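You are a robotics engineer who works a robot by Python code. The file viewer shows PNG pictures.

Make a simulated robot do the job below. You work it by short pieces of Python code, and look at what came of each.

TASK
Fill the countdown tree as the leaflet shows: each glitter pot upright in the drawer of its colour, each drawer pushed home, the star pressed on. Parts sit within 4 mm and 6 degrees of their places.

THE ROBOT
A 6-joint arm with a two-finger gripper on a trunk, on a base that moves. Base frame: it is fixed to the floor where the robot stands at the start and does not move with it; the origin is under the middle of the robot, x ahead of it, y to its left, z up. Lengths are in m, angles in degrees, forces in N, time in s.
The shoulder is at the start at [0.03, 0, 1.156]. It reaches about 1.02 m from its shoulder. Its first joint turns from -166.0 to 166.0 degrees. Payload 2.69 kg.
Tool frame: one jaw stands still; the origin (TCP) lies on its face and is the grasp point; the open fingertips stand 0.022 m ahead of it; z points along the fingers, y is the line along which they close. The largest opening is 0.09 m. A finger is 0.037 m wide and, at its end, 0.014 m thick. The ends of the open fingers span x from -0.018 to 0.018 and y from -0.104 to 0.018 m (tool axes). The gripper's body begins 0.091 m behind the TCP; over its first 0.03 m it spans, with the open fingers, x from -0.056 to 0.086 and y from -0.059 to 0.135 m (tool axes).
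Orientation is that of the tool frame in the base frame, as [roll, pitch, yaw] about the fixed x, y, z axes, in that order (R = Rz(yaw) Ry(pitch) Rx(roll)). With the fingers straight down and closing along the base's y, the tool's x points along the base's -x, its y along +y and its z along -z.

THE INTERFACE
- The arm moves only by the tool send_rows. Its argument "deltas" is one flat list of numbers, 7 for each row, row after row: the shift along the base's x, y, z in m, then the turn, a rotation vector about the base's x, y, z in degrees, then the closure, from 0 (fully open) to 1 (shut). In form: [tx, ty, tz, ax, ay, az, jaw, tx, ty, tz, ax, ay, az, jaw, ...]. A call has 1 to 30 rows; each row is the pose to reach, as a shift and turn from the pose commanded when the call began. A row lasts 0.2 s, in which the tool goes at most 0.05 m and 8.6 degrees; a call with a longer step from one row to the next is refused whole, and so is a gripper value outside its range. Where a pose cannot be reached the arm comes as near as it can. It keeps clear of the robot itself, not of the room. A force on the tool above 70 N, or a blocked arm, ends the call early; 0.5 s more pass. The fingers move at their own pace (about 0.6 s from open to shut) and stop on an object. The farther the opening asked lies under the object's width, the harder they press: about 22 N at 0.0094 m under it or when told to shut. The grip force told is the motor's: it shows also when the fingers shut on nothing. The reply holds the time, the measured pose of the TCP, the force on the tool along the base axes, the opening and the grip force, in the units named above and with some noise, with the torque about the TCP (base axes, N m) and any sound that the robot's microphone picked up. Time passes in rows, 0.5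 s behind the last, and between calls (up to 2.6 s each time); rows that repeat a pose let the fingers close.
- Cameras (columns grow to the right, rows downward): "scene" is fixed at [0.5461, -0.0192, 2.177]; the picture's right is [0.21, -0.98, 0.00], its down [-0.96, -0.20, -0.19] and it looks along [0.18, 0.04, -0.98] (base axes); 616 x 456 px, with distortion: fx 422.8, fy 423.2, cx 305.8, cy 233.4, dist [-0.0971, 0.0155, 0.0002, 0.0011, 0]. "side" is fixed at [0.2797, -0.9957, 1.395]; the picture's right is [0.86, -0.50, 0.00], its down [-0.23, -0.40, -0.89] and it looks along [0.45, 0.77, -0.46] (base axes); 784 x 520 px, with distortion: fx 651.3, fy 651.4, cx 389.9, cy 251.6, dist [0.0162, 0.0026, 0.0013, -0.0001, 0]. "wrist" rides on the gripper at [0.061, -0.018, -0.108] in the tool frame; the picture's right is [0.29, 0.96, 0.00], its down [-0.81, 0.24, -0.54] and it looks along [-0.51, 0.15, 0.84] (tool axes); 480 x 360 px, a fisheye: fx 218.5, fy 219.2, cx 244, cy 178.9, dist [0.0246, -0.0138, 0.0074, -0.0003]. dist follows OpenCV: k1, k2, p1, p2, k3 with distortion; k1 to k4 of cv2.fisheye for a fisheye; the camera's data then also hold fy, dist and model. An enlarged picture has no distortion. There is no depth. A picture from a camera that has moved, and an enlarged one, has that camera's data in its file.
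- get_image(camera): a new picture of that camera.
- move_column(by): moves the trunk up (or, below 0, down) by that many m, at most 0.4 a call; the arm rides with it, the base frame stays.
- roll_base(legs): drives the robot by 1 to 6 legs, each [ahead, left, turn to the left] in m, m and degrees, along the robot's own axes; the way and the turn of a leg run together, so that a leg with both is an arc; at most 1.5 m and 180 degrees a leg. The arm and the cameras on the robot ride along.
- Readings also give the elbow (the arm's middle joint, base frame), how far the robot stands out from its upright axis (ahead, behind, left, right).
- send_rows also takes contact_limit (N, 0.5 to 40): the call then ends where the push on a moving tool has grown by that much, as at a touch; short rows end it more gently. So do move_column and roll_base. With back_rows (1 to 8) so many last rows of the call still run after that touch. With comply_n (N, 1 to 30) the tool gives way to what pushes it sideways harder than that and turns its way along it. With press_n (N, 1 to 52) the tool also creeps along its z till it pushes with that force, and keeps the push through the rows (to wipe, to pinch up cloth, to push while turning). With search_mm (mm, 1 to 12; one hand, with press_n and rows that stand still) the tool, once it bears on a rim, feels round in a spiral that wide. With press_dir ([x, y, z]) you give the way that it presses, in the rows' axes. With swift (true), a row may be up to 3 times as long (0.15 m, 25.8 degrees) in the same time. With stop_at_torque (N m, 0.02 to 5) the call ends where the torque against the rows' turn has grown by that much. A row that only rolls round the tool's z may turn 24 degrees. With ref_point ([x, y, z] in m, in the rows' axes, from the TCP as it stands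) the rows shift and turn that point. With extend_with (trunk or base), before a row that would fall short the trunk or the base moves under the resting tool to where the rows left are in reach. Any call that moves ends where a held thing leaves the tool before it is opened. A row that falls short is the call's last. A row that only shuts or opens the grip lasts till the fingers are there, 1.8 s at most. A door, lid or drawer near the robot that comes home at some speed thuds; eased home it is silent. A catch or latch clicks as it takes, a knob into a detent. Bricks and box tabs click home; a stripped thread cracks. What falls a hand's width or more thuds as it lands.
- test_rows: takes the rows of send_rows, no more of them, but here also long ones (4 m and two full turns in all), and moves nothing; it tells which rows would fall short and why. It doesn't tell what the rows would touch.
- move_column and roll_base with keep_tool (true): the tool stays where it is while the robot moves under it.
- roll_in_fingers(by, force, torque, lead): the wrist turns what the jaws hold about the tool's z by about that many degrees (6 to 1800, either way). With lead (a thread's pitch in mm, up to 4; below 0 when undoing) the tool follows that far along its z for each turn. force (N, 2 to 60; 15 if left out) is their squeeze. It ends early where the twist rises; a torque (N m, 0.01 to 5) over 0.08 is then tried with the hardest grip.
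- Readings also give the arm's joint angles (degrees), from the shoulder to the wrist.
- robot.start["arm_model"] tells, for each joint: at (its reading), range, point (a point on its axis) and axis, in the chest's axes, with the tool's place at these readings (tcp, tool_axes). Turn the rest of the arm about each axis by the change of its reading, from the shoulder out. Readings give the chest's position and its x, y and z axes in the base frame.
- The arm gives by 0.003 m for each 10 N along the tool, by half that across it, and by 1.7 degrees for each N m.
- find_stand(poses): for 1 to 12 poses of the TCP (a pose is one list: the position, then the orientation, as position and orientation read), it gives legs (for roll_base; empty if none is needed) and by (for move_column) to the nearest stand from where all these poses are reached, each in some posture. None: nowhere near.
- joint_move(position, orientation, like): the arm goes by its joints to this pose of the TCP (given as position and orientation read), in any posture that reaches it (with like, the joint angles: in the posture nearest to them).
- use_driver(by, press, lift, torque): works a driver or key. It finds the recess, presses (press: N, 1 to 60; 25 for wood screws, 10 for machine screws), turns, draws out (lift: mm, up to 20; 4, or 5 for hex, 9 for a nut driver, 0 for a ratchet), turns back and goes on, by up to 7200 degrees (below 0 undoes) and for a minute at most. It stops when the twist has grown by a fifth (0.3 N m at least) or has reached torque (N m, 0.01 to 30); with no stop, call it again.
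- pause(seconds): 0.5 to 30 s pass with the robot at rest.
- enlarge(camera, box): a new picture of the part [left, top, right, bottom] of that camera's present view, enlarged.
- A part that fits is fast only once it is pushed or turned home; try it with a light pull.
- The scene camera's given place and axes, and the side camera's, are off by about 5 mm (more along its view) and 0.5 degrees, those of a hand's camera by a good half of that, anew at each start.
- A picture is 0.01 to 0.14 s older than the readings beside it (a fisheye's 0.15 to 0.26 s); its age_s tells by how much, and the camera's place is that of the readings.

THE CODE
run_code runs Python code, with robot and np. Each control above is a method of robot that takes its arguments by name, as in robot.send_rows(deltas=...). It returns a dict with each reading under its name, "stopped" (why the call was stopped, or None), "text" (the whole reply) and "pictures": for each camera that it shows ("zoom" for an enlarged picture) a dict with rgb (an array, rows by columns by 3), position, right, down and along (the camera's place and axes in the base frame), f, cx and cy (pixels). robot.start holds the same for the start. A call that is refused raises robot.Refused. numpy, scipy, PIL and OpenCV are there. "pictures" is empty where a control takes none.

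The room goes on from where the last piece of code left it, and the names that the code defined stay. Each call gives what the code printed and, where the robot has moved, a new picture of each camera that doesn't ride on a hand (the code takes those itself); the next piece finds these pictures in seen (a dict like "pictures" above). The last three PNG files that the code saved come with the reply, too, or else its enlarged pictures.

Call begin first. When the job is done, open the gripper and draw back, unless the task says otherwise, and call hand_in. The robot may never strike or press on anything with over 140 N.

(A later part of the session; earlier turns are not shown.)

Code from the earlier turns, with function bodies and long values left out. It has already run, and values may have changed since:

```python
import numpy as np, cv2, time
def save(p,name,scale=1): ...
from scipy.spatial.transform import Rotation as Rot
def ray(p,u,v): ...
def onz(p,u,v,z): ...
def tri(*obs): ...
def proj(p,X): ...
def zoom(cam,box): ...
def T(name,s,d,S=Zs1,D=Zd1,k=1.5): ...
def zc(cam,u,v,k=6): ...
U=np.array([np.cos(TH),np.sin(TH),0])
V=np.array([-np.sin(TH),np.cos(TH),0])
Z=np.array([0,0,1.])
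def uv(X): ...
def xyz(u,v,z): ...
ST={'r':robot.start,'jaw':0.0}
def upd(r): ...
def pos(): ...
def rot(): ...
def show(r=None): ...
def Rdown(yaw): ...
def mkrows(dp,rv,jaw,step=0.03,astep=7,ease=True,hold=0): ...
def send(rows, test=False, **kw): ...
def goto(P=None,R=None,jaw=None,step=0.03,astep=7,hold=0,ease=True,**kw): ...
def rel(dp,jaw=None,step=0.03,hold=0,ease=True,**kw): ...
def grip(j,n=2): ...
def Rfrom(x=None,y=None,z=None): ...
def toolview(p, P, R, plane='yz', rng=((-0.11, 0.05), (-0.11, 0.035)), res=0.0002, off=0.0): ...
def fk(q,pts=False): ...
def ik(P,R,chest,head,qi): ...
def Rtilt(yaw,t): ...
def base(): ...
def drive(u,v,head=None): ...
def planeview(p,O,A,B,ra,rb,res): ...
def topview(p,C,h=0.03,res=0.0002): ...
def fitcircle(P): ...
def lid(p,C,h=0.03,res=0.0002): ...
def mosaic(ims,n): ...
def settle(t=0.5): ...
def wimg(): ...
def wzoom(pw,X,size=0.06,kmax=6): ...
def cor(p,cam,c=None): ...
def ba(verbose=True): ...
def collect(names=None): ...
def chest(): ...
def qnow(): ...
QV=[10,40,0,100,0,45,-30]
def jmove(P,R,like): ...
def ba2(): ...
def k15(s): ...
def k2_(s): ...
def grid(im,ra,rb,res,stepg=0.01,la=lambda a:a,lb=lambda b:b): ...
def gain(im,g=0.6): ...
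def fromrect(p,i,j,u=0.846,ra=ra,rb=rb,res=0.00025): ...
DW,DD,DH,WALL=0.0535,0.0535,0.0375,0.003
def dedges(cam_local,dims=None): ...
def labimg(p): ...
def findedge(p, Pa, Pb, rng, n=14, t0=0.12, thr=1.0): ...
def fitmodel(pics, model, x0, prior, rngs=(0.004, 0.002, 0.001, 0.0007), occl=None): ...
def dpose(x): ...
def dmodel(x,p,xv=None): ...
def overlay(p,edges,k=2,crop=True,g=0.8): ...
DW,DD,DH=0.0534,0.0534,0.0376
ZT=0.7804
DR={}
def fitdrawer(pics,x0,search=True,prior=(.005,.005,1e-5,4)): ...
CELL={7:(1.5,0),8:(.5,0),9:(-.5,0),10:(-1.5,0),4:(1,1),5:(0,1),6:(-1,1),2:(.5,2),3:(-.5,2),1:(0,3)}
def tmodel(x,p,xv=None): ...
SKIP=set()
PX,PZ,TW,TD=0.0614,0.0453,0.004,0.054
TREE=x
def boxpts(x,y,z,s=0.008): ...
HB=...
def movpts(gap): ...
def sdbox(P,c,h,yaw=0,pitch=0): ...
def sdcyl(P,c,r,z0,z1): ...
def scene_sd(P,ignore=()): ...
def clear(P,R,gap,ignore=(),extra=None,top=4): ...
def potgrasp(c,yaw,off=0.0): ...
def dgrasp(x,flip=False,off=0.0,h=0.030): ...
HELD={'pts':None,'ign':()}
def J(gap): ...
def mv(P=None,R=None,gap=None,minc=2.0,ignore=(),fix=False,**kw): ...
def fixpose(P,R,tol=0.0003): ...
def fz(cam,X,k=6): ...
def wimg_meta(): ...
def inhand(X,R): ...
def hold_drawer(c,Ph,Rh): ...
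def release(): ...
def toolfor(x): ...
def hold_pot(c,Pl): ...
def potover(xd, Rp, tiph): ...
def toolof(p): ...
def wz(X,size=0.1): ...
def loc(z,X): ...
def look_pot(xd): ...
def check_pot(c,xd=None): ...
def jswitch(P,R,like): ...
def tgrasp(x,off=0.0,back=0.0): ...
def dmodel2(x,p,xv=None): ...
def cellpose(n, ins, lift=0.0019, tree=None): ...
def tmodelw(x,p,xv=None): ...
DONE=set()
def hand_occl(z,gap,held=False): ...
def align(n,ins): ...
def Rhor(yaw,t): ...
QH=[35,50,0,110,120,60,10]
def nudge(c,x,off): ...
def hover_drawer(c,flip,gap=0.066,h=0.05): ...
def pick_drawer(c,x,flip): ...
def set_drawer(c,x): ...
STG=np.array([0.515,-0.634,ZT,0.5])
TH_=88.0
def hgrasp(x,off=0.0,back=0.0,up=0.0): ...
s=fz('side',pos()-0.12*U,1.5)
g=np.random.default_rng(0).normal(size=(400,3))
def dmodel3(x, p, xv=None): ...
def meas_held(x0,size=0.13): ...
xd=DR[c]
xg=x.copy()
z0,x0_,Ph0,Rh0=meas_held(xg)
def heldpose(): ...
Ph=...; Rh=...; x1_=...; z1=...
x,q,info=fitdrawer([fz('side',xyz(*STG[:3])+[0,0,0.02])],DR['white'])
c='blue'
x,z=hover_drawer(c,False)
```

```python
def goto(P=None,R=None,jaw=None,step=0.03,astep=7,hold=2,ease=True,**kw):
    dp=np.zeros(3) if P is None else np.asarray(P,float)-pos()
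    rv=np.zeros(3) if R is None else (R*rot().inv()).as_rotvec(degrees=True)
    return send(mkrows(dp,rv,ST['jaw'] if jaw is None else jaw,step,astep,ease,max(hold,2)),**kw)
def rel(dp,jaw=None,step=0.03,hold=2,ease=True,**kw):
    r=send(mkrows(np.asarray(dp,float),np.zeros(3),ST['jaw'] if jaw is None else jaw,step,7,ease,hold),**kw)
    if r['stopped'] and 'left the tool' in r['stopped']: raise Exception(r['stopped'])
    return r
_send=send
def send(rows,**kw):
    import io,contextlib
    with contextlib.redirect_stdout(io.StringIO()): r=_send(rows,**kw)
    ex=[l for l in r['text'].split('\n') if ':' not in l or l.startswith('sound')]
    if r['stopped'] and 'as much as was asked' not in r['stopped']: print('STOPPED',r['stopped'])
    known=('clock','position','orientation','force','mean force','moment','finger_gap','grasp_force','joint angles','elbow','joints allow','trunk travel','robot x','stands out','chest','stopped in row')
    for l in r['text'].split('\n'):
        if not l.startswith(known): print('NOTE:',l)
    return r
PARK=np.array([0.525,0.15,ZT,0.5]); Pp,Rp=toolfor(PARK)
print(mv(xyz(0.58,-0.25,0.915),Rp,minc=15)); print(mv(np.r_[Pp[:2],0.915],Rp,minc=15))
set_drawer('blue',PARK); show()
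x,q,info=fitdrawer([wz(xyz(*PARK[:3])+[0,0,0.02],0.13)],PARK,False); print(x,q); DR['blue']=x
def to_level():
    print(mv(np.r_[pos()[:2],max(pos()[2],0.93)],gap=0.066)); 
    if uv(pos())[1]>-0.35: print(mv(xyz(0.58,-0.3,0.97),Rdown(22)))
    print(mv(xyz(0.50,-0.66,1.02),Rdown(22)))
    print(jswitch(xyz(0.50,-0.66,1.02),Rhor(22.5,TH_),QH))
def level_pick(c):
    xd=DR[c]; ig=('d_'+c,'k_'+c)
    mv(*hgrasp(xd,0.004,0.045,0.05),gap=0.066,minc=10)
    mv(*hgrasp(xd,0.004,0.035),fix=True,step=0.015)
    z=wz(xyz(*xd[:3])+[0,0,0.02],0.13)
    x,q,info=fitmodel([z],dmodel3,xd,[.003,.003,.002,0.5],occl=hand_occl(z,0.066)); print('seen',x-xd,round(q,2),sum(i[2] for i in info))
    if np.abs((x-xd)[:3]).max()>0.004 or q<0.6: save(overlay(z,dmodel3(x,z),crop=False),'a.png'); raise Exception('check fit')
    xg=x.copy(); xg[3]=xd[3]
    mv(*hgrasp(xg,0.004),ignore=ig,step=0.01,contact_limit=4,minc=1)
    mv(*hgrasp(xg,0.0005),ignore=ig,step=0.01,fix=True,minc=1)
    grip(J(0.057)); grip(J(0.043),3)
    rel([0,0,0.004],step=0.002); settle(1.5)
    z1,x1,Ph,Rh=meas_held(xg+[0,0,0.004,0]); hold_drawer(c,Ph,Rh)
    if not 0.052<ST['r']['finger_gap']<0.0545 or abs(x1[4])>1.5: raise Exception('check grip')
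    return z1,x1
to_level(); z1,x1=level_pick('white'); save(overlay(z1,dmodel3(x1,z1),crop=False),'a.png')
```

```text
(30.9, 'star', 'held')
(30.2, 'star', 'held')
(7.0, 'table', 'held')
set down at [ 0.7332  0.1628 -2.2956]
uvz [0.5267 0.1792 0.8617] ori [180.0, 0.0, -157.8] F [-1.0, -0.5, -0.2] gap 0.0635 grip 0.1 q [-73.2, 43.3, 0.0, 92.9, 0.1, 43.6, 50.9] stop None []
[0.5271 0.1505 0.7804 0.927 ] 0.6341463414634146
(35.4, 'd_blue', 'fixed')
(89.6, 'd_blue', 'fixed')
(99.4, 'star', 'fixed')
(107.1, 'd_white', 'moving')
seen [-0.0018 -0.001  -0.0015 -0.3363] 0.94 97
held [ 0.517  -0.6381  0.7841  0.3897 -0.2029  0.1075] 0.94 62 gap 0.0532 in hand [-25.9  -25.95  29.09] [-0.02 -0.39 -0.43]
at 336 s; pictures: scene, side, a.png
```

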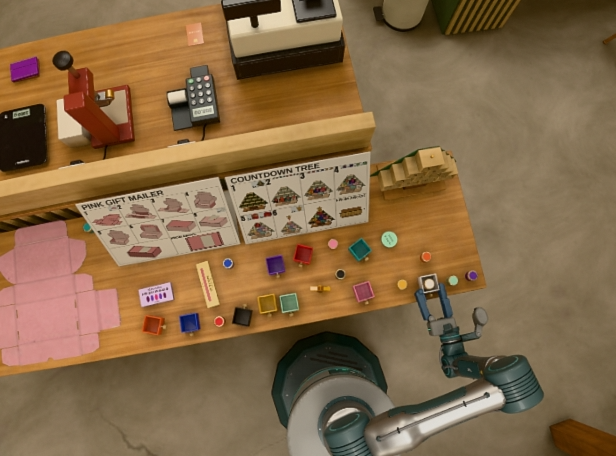

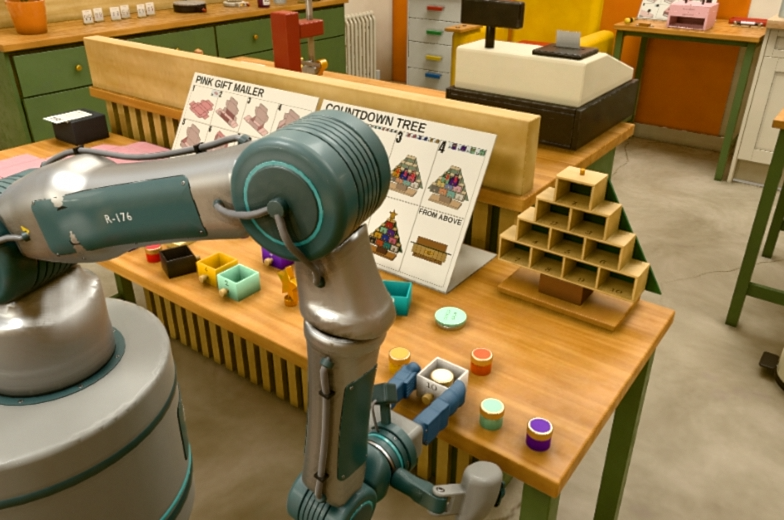

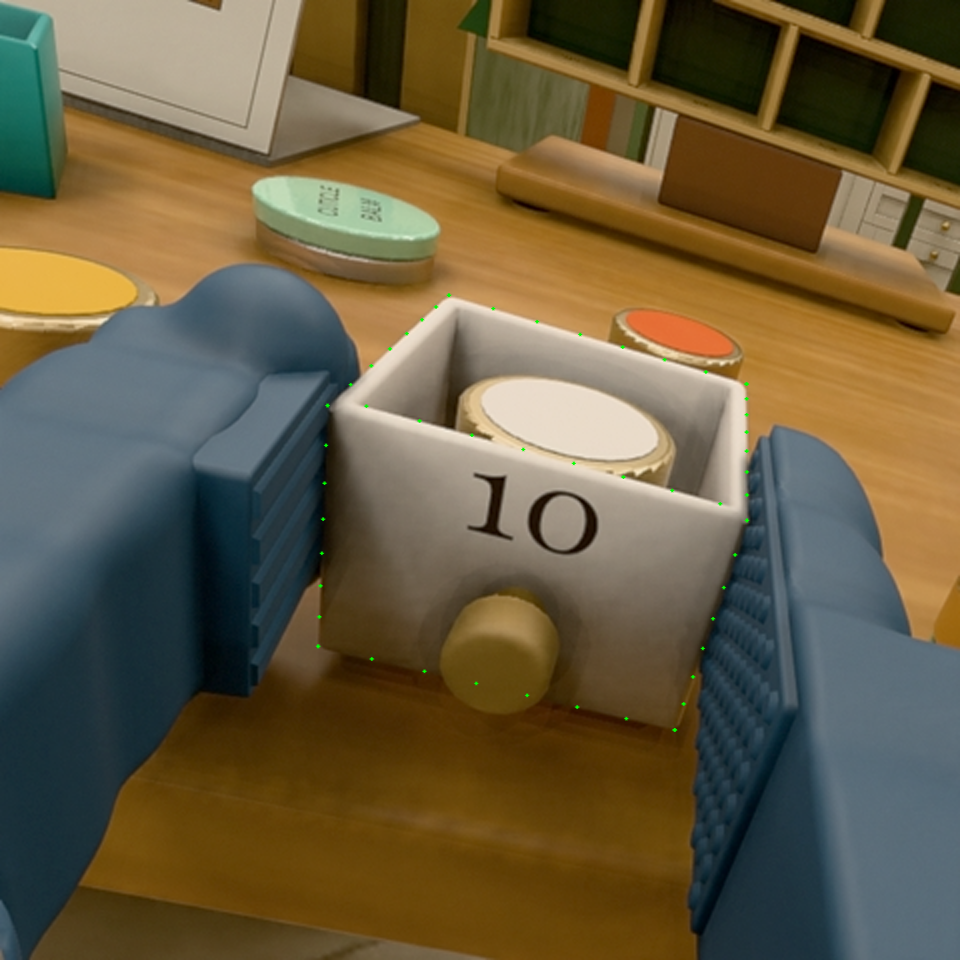

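```python
def heldpose():
    X=pos()+rot().apply(HELD['P']); R=rot()*HELD['R']; e=(Rot.from_euler('z',-22,degrees=True)*R).as_euler('ZYX',degrees=True); return np.r_[uv(X),e]
def remeasure(c,tol=0.6):
    P0,R0=HELD['P'].copy(),HELD['R']; z1,x1,Ph,Rh=meas_held(heldpose()); d=np.degrees((Rh*R0.inv()).magnitude())
    if d>tol or np.abs(Ph-P0).max()>0.001: save(overlay(z1,dmodel3(x1,z1),crop=False),'a.png'); raise Exception('drawer moved in hand %s %s'%(d,Ph-P0))
    hold_drawer(c,Ph,Rh); return z1
def holdtest(c):
    rows=[]
    for i in range(5): rows+=[(np.array([0,0,0.005]),np.zeros(3),ST['jaw']),(0.003*V*(-1)**i,np.zeros(3),ST['jaw']),(0.003*U*(-1)**i+[0,0,0.002],np.zeros(3),ST['jaw']),(np.zeros(3),np.zeros(3),ST['jaw'])]
    send(rows); settle(1.5); return remeasure(c)
def align(n,ins):
    xc=cellpose(n,ins); Xc=dpose(cellpose(n,DD/2))[0]
    z=wz(Xc+[0,0,0.03],0.19)
    xt,q,info=fitmodel([z],tmodelw,TREE,[.002,.002,.002,0.15],rngs=(0.0025,0.0015,0.001,0.0007),occl=hand_occl(z,0.053,True))
    print('tree seen',(xt-TREE)*[1000,1000,1000,1],round(q,2),[(i[1],i[2],i[3]) for i in info])
    Xd=z['tool'][0]+z['tool'][1].apply(HELD['P']); Rd=z['tool'][1]*HELD['R']
    Xw,Rw=dpose(cellpose(n,ins,tree=xt)); e=Rw.inv().apply(Xd-Xw); ang=(Rw.inv()*Rd).as_euler('xyz',degrees=True)
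    print('wrist: drawer error (in,left,up) mm',e*1000,'angles',ang)
    ps=fz('scene',Xd+[0,0,0.02]); pd=fz('side',Xd+[0,0,0.02]); x0=np.r_[uv(Xd)-(xt-TREE)[:3],TREE[3]+ang[2]]
    xs,q,info=fitmodel([ps,pd],dmodel3,x0,[.002,.002,.002,0.5],rngs=(0.002,0.001,0.0007)); print('fixed cams: drawer error',(xs-xc)*[1000,1000,1000,1],round(q,2))
    save(overlay(z,tmodelw(xt,z)+dmodel3(np.r_[uv(Xd),TREE[3]+ang[2]],z),crop=False),'a.png')
    save(np.hstack([overlay(p,dmodel3(xs,p),crop=600) for p in(ps,pd)]),'b.png')
    return xt,e,ang,xs-xc
def carry(c,n):
    Pp,Rp=toolfor(cellpose(n,-0.035)); zc_=max(Pp[2],0.885)
    print(mv(np.r_[pos()[:2],zc_],step=0.012)); remeasure(c)
    print(mv(np.r_[Pp[:2],zc_],Rp,step=0.018,minc=8))
    if zc_>Pp[2]+0.001: print(mv(Pp,Rp,step=0.01))
    Pp,Rp=toolfor(cellpose(n,-0.008)); print(mv(Pp,Rp,step=0.008,fix=True)); remeasure(c)
c='white'; n=10
holdtest(c); carry(c,n); show()
xt,e,ang,ef=align(n,-0.008)
```

```text
held [ 0.5152 -0.6376  0.7846  0.4956 -0.2208 -0.0106] 0.95 60 gap 0.0532 in hand [-25.89 -25.91  29.11] [-0.07 -0.4  -0.32]
(15.7, 'table', 'held')
held [ 0.5163 -0.636   0.8588  0.5602 -0.4036 -0.0587] 0.98 61 gap 0.0532 in hand [-25.84 -25.85  28.82] [-0.12 -0.32 -0.2 ]
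(22.0, 'p_purple', 'handle')
(8.2, 'p_purple', 'wristball')
(7.7, 'p_purple', 'wristball')
held [ 0.8109 -0.7568  0.8406  0.7604  0.129  -0.1944] 0.98 62 gap 0.0532 in hand [-25.82 -25.85  28.84] [-0.11 -0.39 -0.22]
uvz [ 0.783  -0.7846  0.8688] ori [178.0, -87.5, 24.8] F [-1.0, 1.4, -0.9] gap 0.0532 grip 22.0 q [29.9, 70.6, 0.0, 76.1, 121.4, 68.5, 27.6] stop None []
tree seen [ 2.5851  1.6851 -2.0402  0.5735] 0.68 [('t8', 10, -0.06), ('r8', 8, -0.06), ('b8', 7, -0.34), ('t9', 14, 0.13), ('l9', 7, 0.33), ('r9', 1, 0.14), ('t10', 14, -0.07), ('r4', 8, -0.07), ('t5', 14, 0.15), ('l5', 14, 0.49), ('r5', 14, 0.0), ('b5', 14, -0.46), ('t6', 14, 0.16), ('l6', 14, 0.09), ('r6', 14, 0.0), ('b6', 10, 0.11), ('r3', 14, 0.04), ('b3', 8, -0.76), ('OR1', 14, -0.62), ('OR2', 14, -0.25), ('botL', 3, 0.34)]
wrist: drawer error (in,left,up) mm [-3.043  -0.1996  1.2392] angles [-0.1944  0.129  -0.293 ]
fixed cams: drawer error [0.4456 0.9518 0.0478 0.85  ] 0.77
at 355 s; pictures: scene, side, a.png, b.png
```

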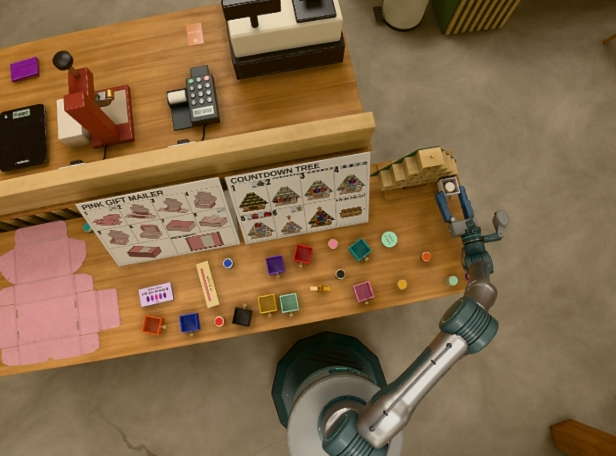

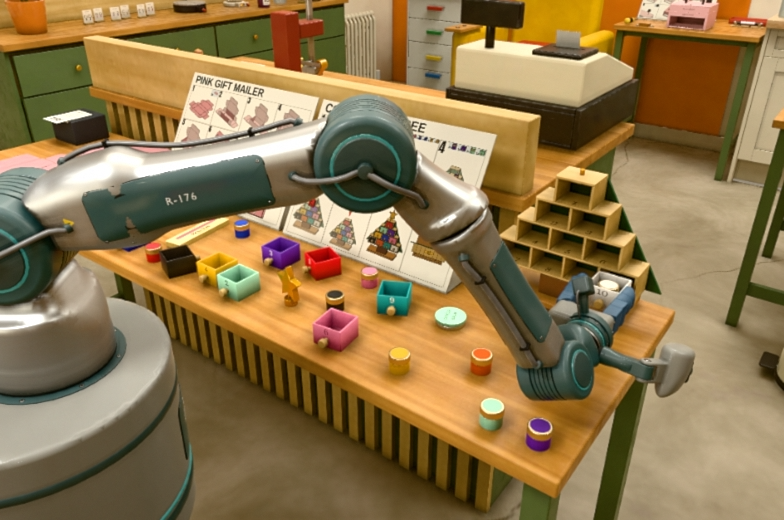

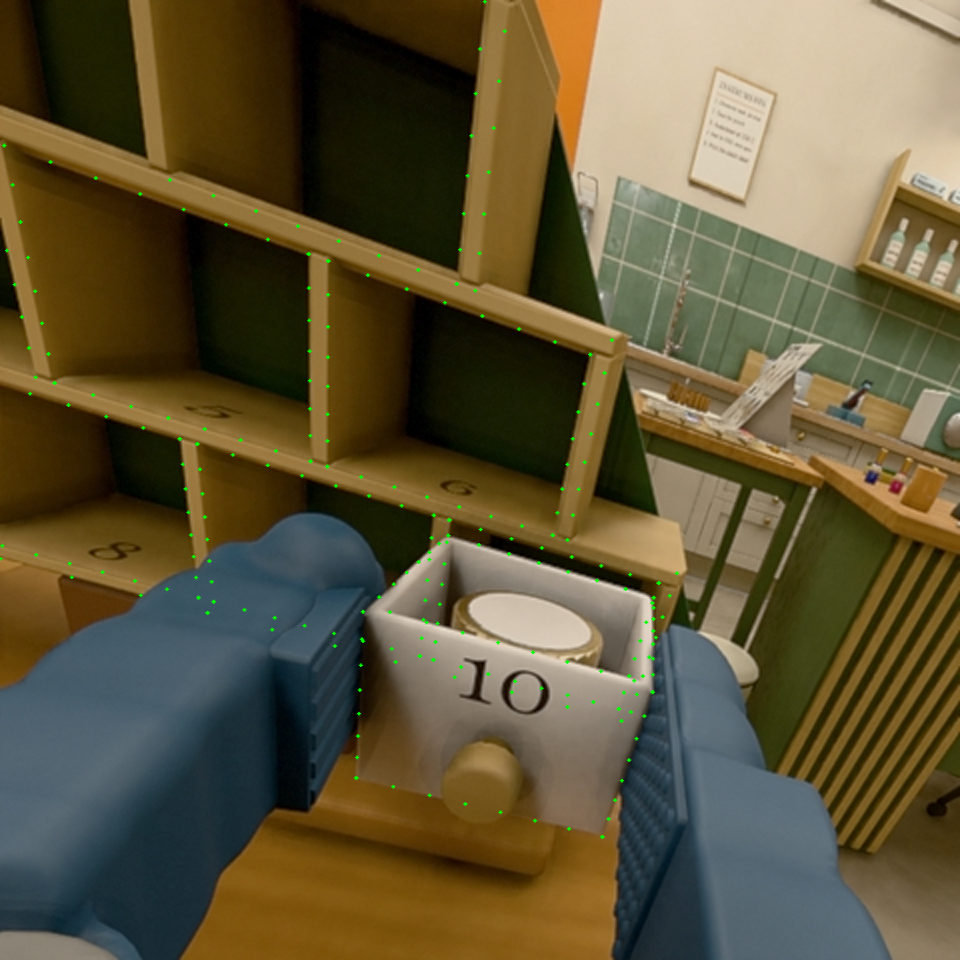

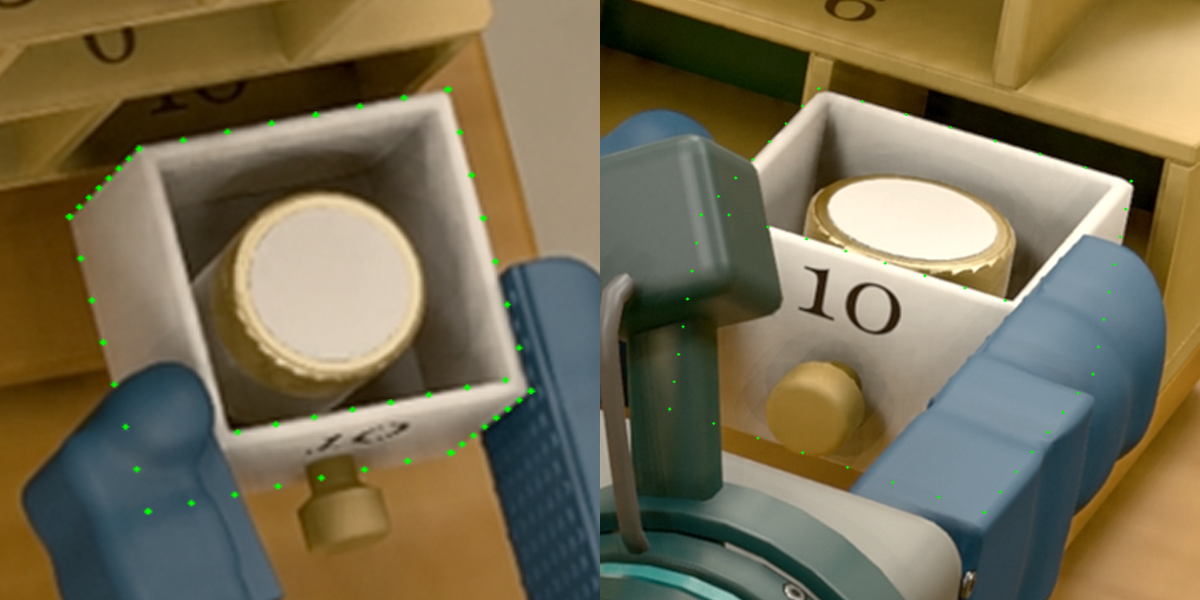

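```python
def tdirs():
    R_=dpose(TREE[:4])[1]; return R_.apply([1,0,0]),R_.apply([0,1,0])
def fixedfit(n,ins,x0=None,rng=0.002):
    xc=cellpose(n,ins); Xd=dpose(xc)[0]; ps=fz('scene',Xd+[0,0,0.02]); pd=fz('side',Xd+[0,0,0.02])
    def occl(p,X): # behind the tree front
        return (X-dpose(TREE[:4])[0])@tdirs()[0]>-0.001
    xs,q,info=fitmodel([ps,pd],dmodel3,xc if x0 is None else x0,[.002,.002,.002,0.3],rngs=(rng,0.001,0.0007),occl=occl); print('fixed cams: drawer vs plan',(xs-xc)*[1000,1000,1000,1],round(q,2))
    return xs,np.hstack([overlay(p,dmodel3(xs,p),crop=600) for p in(ps,pd)])
TI,TL=tdirs()
r=rel(-0.0004*TL+0.011*TI,step=0.002,contact_limit=1.5); show()
xs,im1=fixedfit(n,0.003); save(im1,'a.png')
if not r['stopped']:
    r=rel(0.0255*TI,step=0.003,contact_limit=1.5); show()
    xs,im2=fixedfit(n,0.029); save(im2,'b.png')
    save(wz(dpose(cellpose(n,0.029))[0]+[0,0,0.03],0.13),'c.png',2)
```

```text
uvz [ 0.7939 -0.7835  0.8688] ori [178.6, -87.5, 23.9] F [-0.1, -1.8, -0.1] gap 0.0528 grip 21.8 q [29.0, 71.3, 0.0, 74.4, 122.0, 67.5, 28.3] stop stopped in row 11: the force on the tool changed by as much as was asked; the commanded pose now lies on the row's line, as far along as the tool got []
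fixed cams: drawer vs plan [ 0.6535  0.6312 -0.3263  0.5571] 0.76
at 358 s; pictures: scene, side, a.png
```

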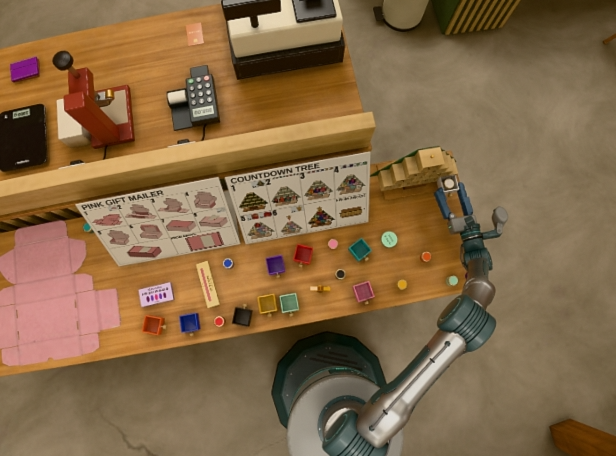

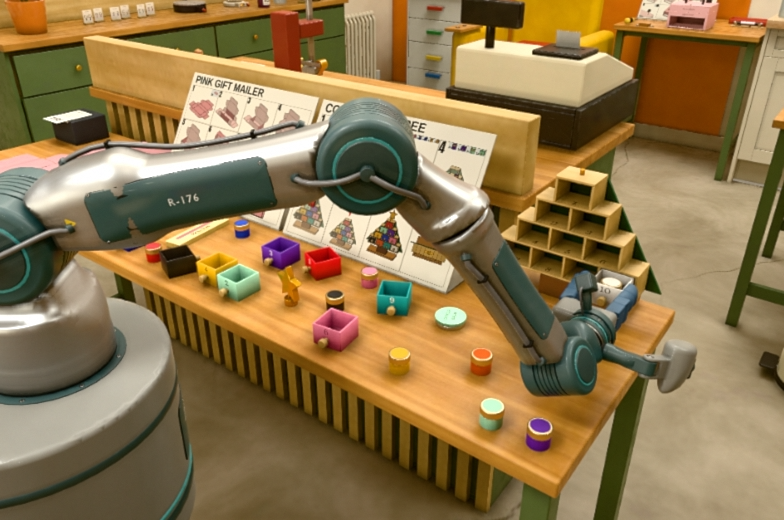

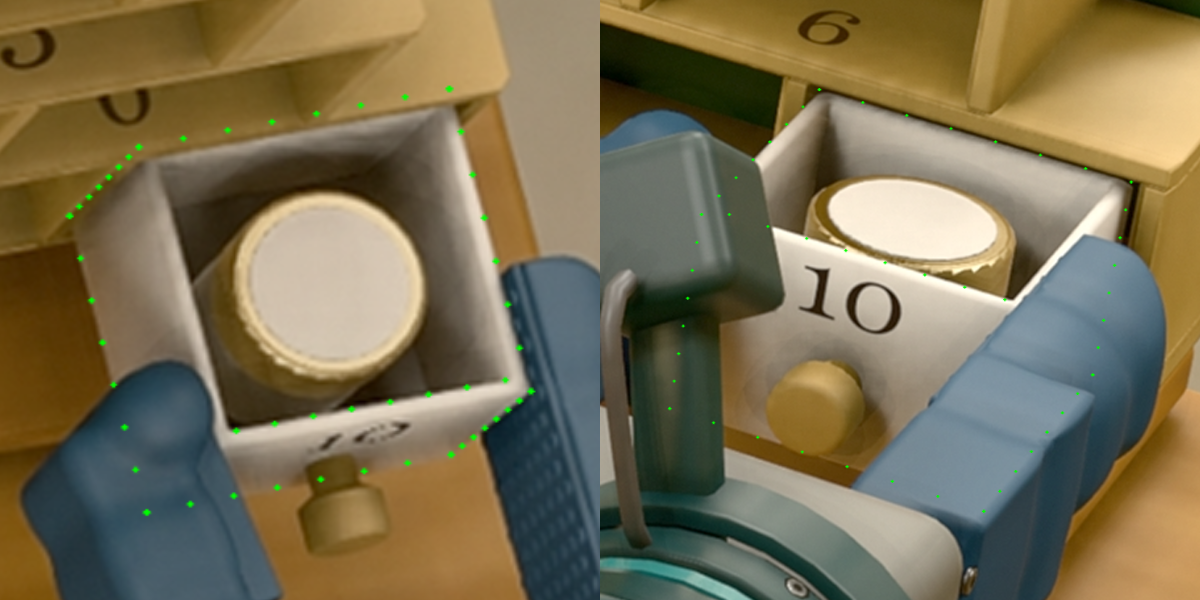

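```python
def mforce(t=2.0):
    r=settle(t); f=np.array(r['mean force']); return np.round([f@TI,f@TL,f[2]],2)
print(mforce(),ST['r']['finger_gap'],ST['r']['moment']); print(mforce(),ST['r']['finger_gap'])
z1,x1,Ph,Rh=meas_held(heldpose())
z=wz(dpose(cellpose(n,0.02))[0]+[0,0,0.03],0.09); save(z,'a.png',2)
def treecheck(skip=()):
    global SKIP
    SKIP=set(skip)|DONE; pd=fz('side',xyz(0.86,-0.666,0.93),3.6); ps=fz('scene',xyz(0.86,-0.666,0.93),4.1)
    x,q,info=fitmodel([pd,ps],tmodel,TREE,[.003,.003,1e-4,1],rngs=(0.002,0.001,0.0007)); print('tree moved by',(x-TREE)*[1000,1000,1000,1],round(q,2)); return x,pd,ps
_=treecheck([10])
```

```text
[-0.35 -1.81 -0.07] 0.0528 [0.0, -0.02, -0.11]
[-0.43 -2.05 -0.24] 0.0528
held [ 0.8203 -0.7587  0.8407 -0.0629 -0.7987 -0.2994] 0.94 52 gap 0.0528 in hand [-24.71 -24.9   27.9 ] [-0.29 -1.37 -0.81]
tree moved by [ 0.0986  0.022  -0.1087 -0.0058] 0.57
at 362 s; pictures: scene, side, a.png
```

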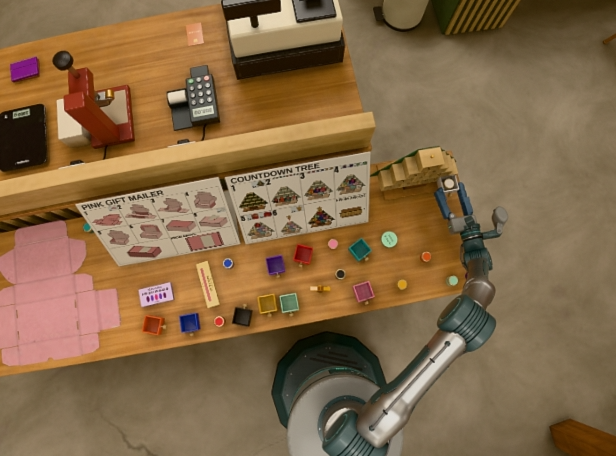

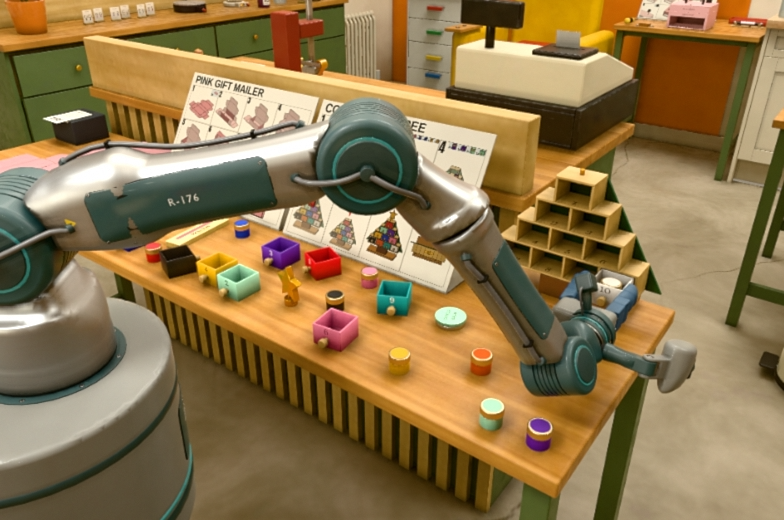

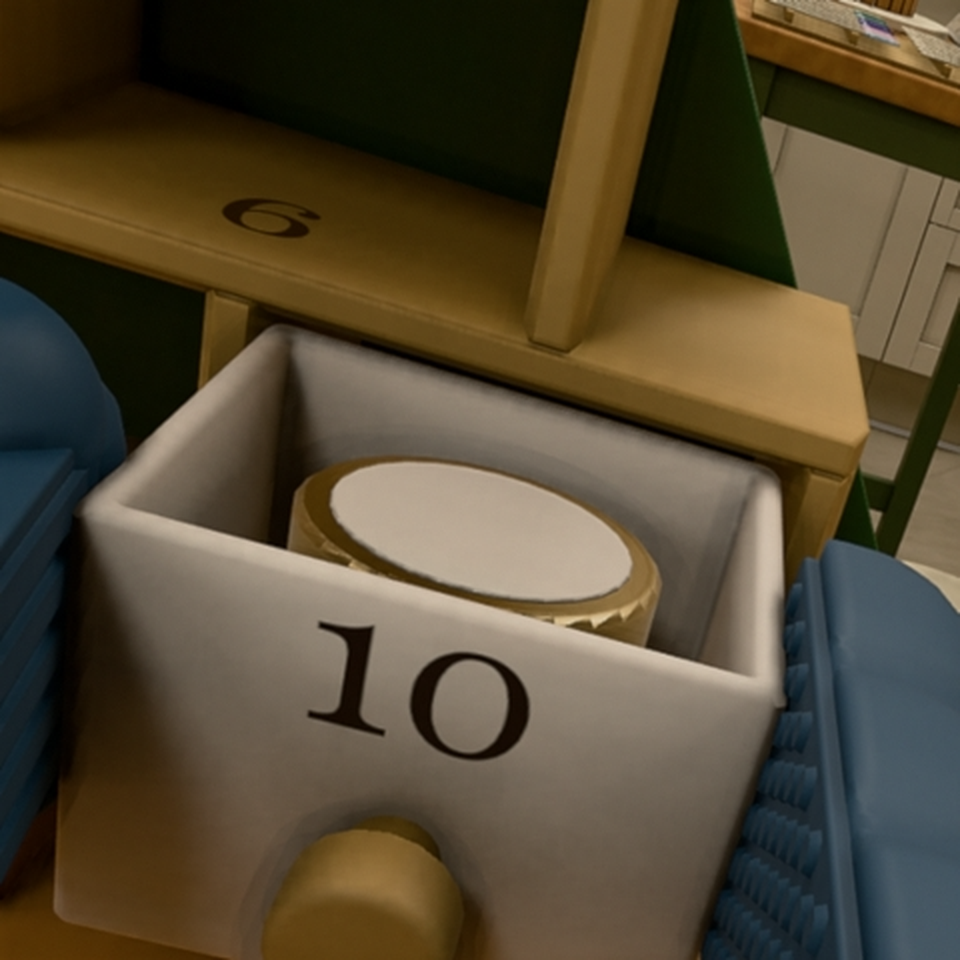

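```python
rel(-0.0018*TL,step=0.001); print(mforce(),ST['r']['finger_gap']); show()
xs,im1=fixedfit(n,0.003)
for k in range(2):
    r=rel(0.0125*TI,step=0.003,contact_limit=2.0); show(); print(mforce())
    xs,im2=fixedfit(n,0.003+0.0125*(k+1))
    if r['stopped']: break
save(np.vstack([im1,im2]),'a.png')
save(wz(dpose(cellpose(n,0.029))[0]+[0,0,0.03],0.11),'c.png',2)
```

```text
[-0.09  0.82 -0.45] 0.0533
uvz [ 0.7934 -0.7866  0.8691] ori [178.9, -87.6, 23.9] F [-0.3, 0.9, -0.7] gap 0.0533 grip 21.3 q [29.1, 71.5, 0.0, 73.8, 121.5, 67.4, 28.8] stop None []
fixed cams: drawer vs plan [ 1.1165 -0.7129 -0.106   0.9192] 0.77
uvz [ 0.7945 -0.7869  0.8685] ori [178.9, -87.6, 23.9] F [0.0, 0.8, -0.6] gap 0.0533 grip 21.8 q [29.1, 71.5, 0.0, 73.7, 121.5, 67.4, 28.9] stop stopped in row 4: the force on the tool changed by as much as was asked; the commanded pose now lies on the row's line, as far along as the tool got []
[ 0.02  0.96 -0.41]
fixed cams: drawer vs plan [ 0.5241 -0.6493 -0.3478  0.9093] 0.63
at 368 s; pictures: scene, side, a.png, c.png
```

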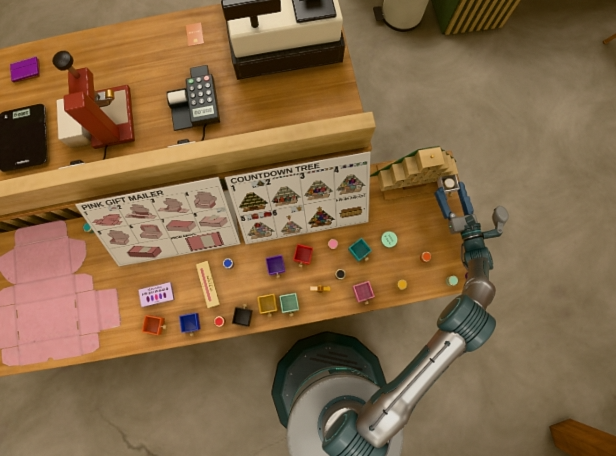

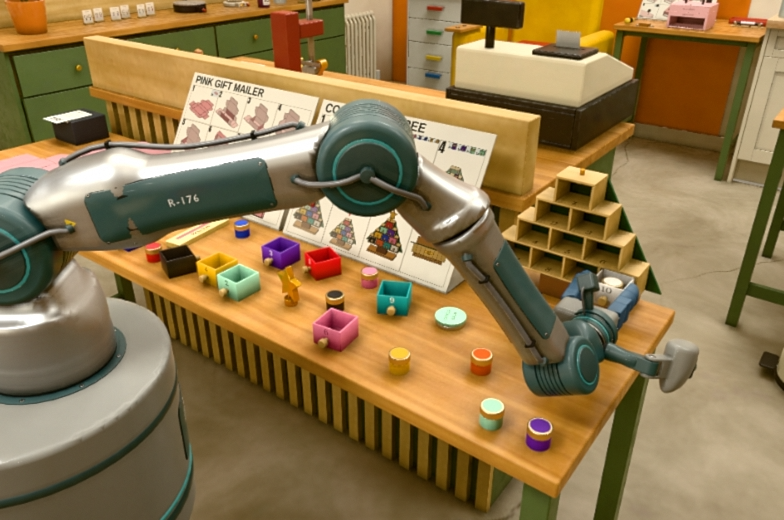

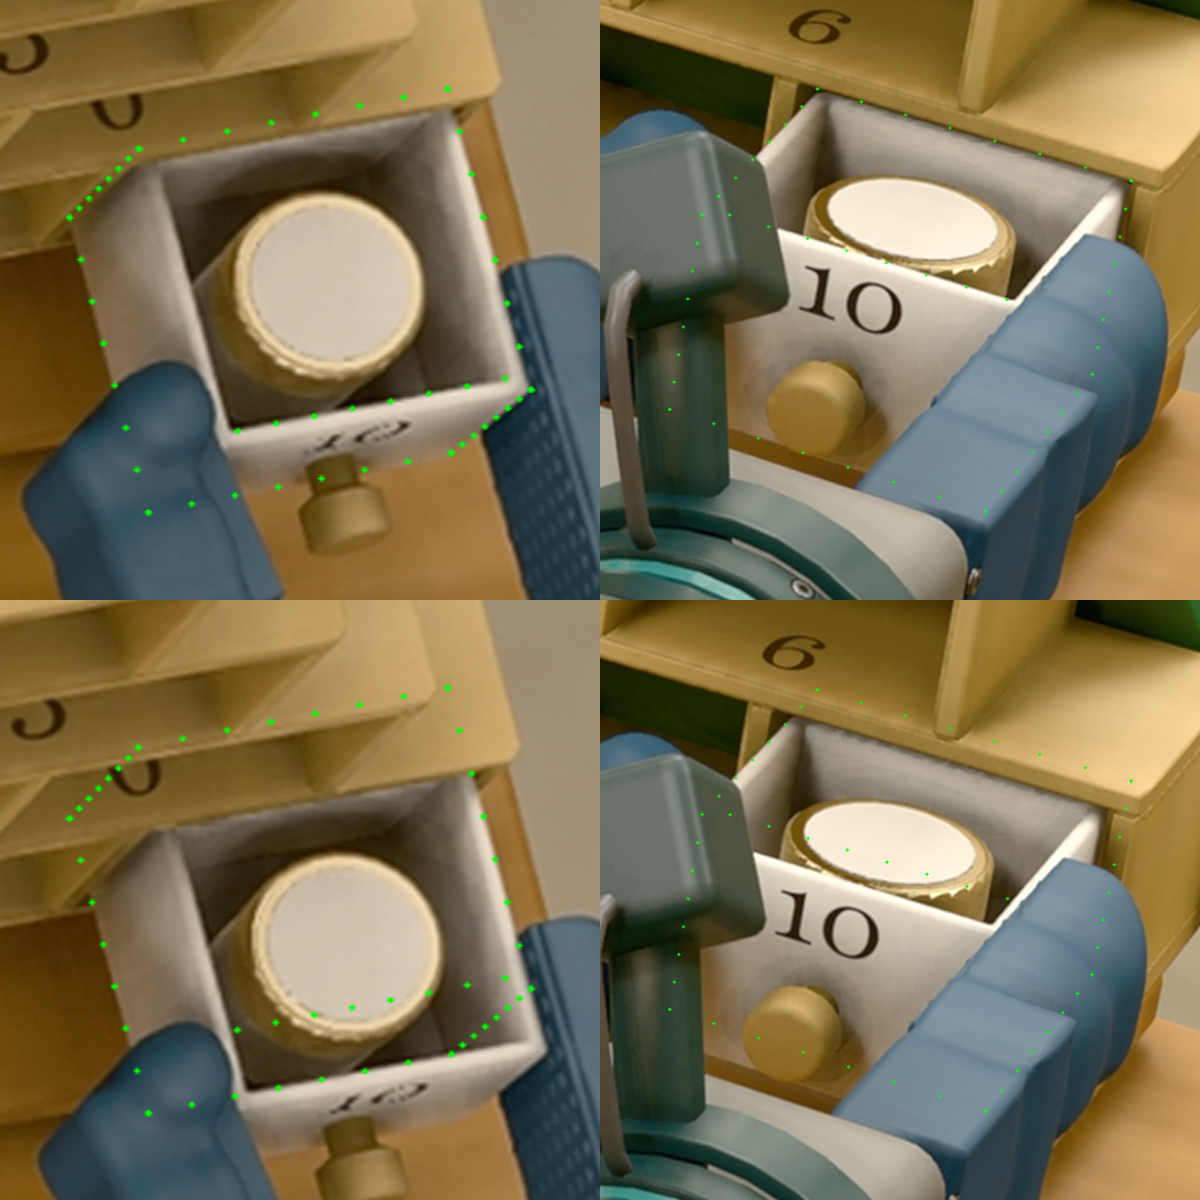

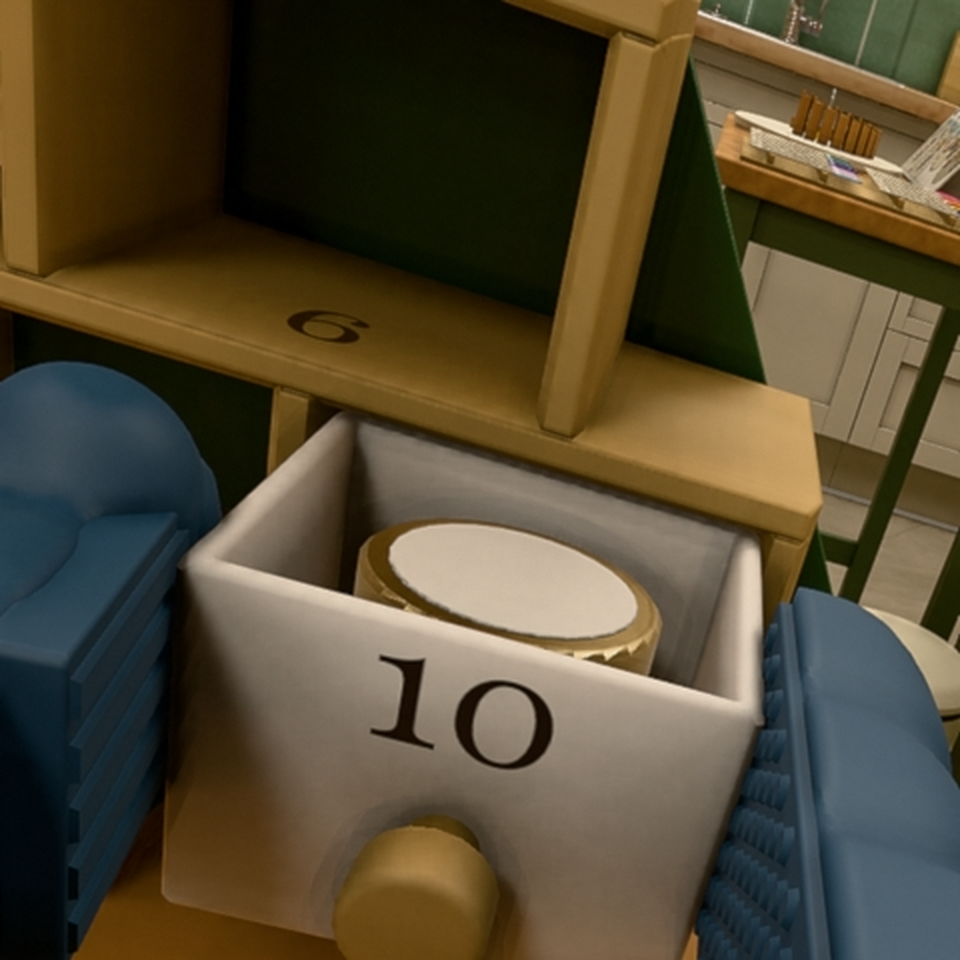

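```python
def tpos():
    P_,R_=dpose(TREE[:4]); h=heldpose(); X=R_.inv().apply(dpose(h)[0]-P_); iy,iz=CELL[n]
    return np.round([(X[0]+DD/2)*1000,(X[1]-iy*PX)*1000,(X[2]-iz*PZ)*1000,h[3]-TREE[3],h[4],h[5]],2)
F0=mforce(); print('start',tpos(),F0,ST['r']['moment'])
def probe(d,name,nmax=8,s=0.0005):
    k=0
    for k in range(1,nmax+1):
        rel(d*s,step=0.001); f=mforce(1.0); print(name,k,tpos(),f-F0,ST['r']['finger_gap'])
        if abs((f-F0)@np.array([d@TI,d@TL,d[2]]))>0.9: break
    rel(-d*s*k,step=0.001)
probe(-TL,'right'); probe(TL,'left'); probe(-Z,'down'); probe(Z,'up'); print(tpos(),mforce())
```

```text
start [ 3.41 -2.95  1.94  0.01  0.01 -0.16] [-0.09  0.63 -0.55] [0.0, -0.01, 0.06]
right 1 [ 3.57 -1.83  1.2   0.41  0.11 -0.14] [1.16 1.9  0.32] 0.0533
left 1 [ 3.46 -1.62  1.24  0.31  0.21 -0.16] [ 0.68  0.63 -0.04] 0.0533
left 2 [ 5.01 -1.45  2.03  0.21  0.21 -0.19] [-0.05 -0.9  -0.05] 0.0533
left 3 [ 5.06 -1.59  2.17  0.11  0.11 -0.2 ] [ 0.28 -0.6   0.12] 0.0533
left 4 [ 4.17 -0.54  1.42 -0.09  0.21 -0.2 ] [ 0.02 -1.9  -0.39] 0.0527
down 1 [ 5.95 -1.43  1.48  0.01  0.11 -0.18] [ 0.04  0.03 -0.04] 0.0533
down 2 [ 5.91 -1.91  0.7   0.21 -0.29 -0.13] [0.06 0.01 2.75] 0.0533
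up 1 [ 5.38 -0.92  1.69  0.21  0.11 -0.17] [-0.21  0.05 -0.08] 0.0533
up 2 [ 5.33 -0.87  1.69  0.31  0.11 -0.17] [-0.12  0.01 -0.24] 0.0533
up 3 [ 5.28 -0.97  1.94  0.11  0.41 -0.18] [ 0.1   0.11 -3.16] 0.0533
[ 5.25 -1.12  1.24  0.01  0.01 -0.17] [-0.03  0.36 -0.52]
at 393 s; pictures: scene, side
```

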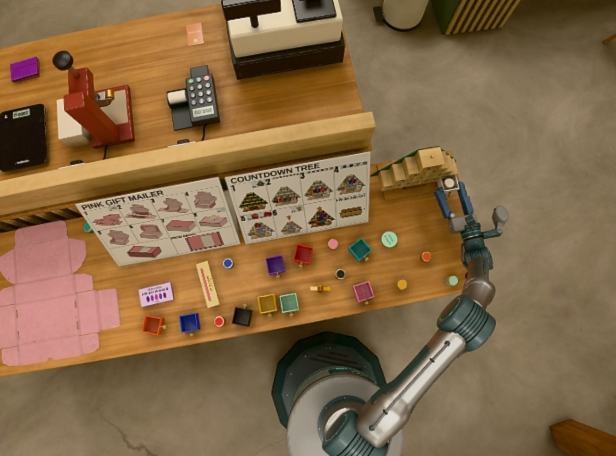

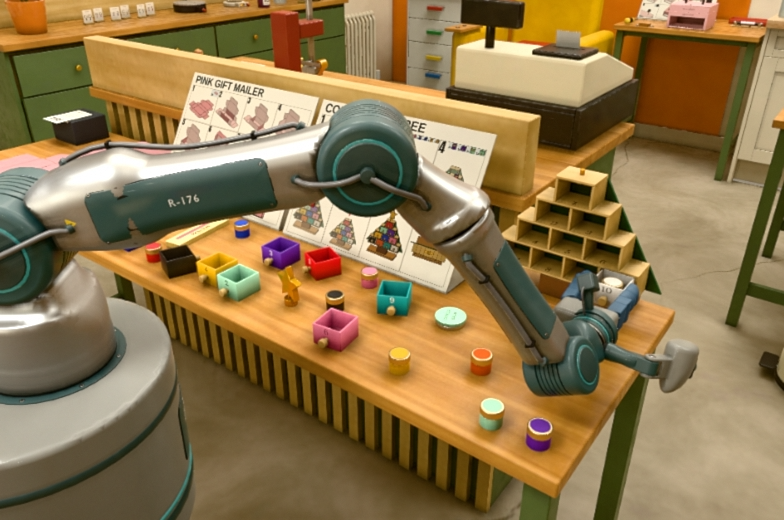

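```python
FB=np.array([-0.05,0.3,-0.55])
def slide_to(target,seg=0.006,lim=3.5,maxn=14):
    stops=0
    for k in range(maxn):
        cur=tpos()[0]/1000; rem=target-cur
        if rem<0.0012: break
        r=rel(min(seg,rem)*TI,step=0.002,contact_limit=lim); f=mforce(1.0)-FB
        print(tpos(),np.round(f,2),ST['r']['finger_gap'],'STOP' if r['stopped'] else '')
        if r['stopped']:
            stops+=1
            if stops>=3: raise Exception('keeps stopping')
        cor_=np.zeros(3)
        if abs(f[1])>0.5: cor_+=TL*np.clip(f[1]*0.0004+np.sign(f[1])*0.0002,-0.001,0.001)
        if abs(f[2])>0.8: cor_+=Z*np.clip(f[2]*0.0002+np.sign(f[2])*0.0002,-0.0008,0.0008)
        if cor_.any(): rel(cor_,step=0.001)
slide_to(0.028)
xs,im=fixedfit(n,tpos()[0]/1000); save(im,'a.png'); _=treecheck([10])
save(wz(dpose(cellpose(n,0.029))[0]+[0,0,0.03],0.11),'c.png',2)
```

```text
[10.11 -2.49  1.2   0.41  0.11 -0.15] [-0.09  2.05  0.16] 0.0533 
[16.49 -0.91  1.38  0.11  0.11 -0.2 ] [ 0.13 -0.3   0.04] 0.0533 
[22.74 -1.76  2.17  0.11  0.11 -0.2 ] [ 0.04 -0.56  0.1 ] 0.0533 
[26.07 -1.84  0.15  0.31  0.01 -0.13] [-0.66  1.94  1.3 ] 0.0533 
[29.24 -1.12  2.37  0.01  0.11 -0.2 ] [ 0.14 -0.25  0.2 ] 0.0533 
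fixed cams: drawer vs plan [-1.013   0.5743  0.1778  0.5707] 0.81
tree moved by [ 0.1015 -0.0263 -0.0918 -0.0072] 0.57
at 408 s; pictures: scene, side, a.png, c.png
```

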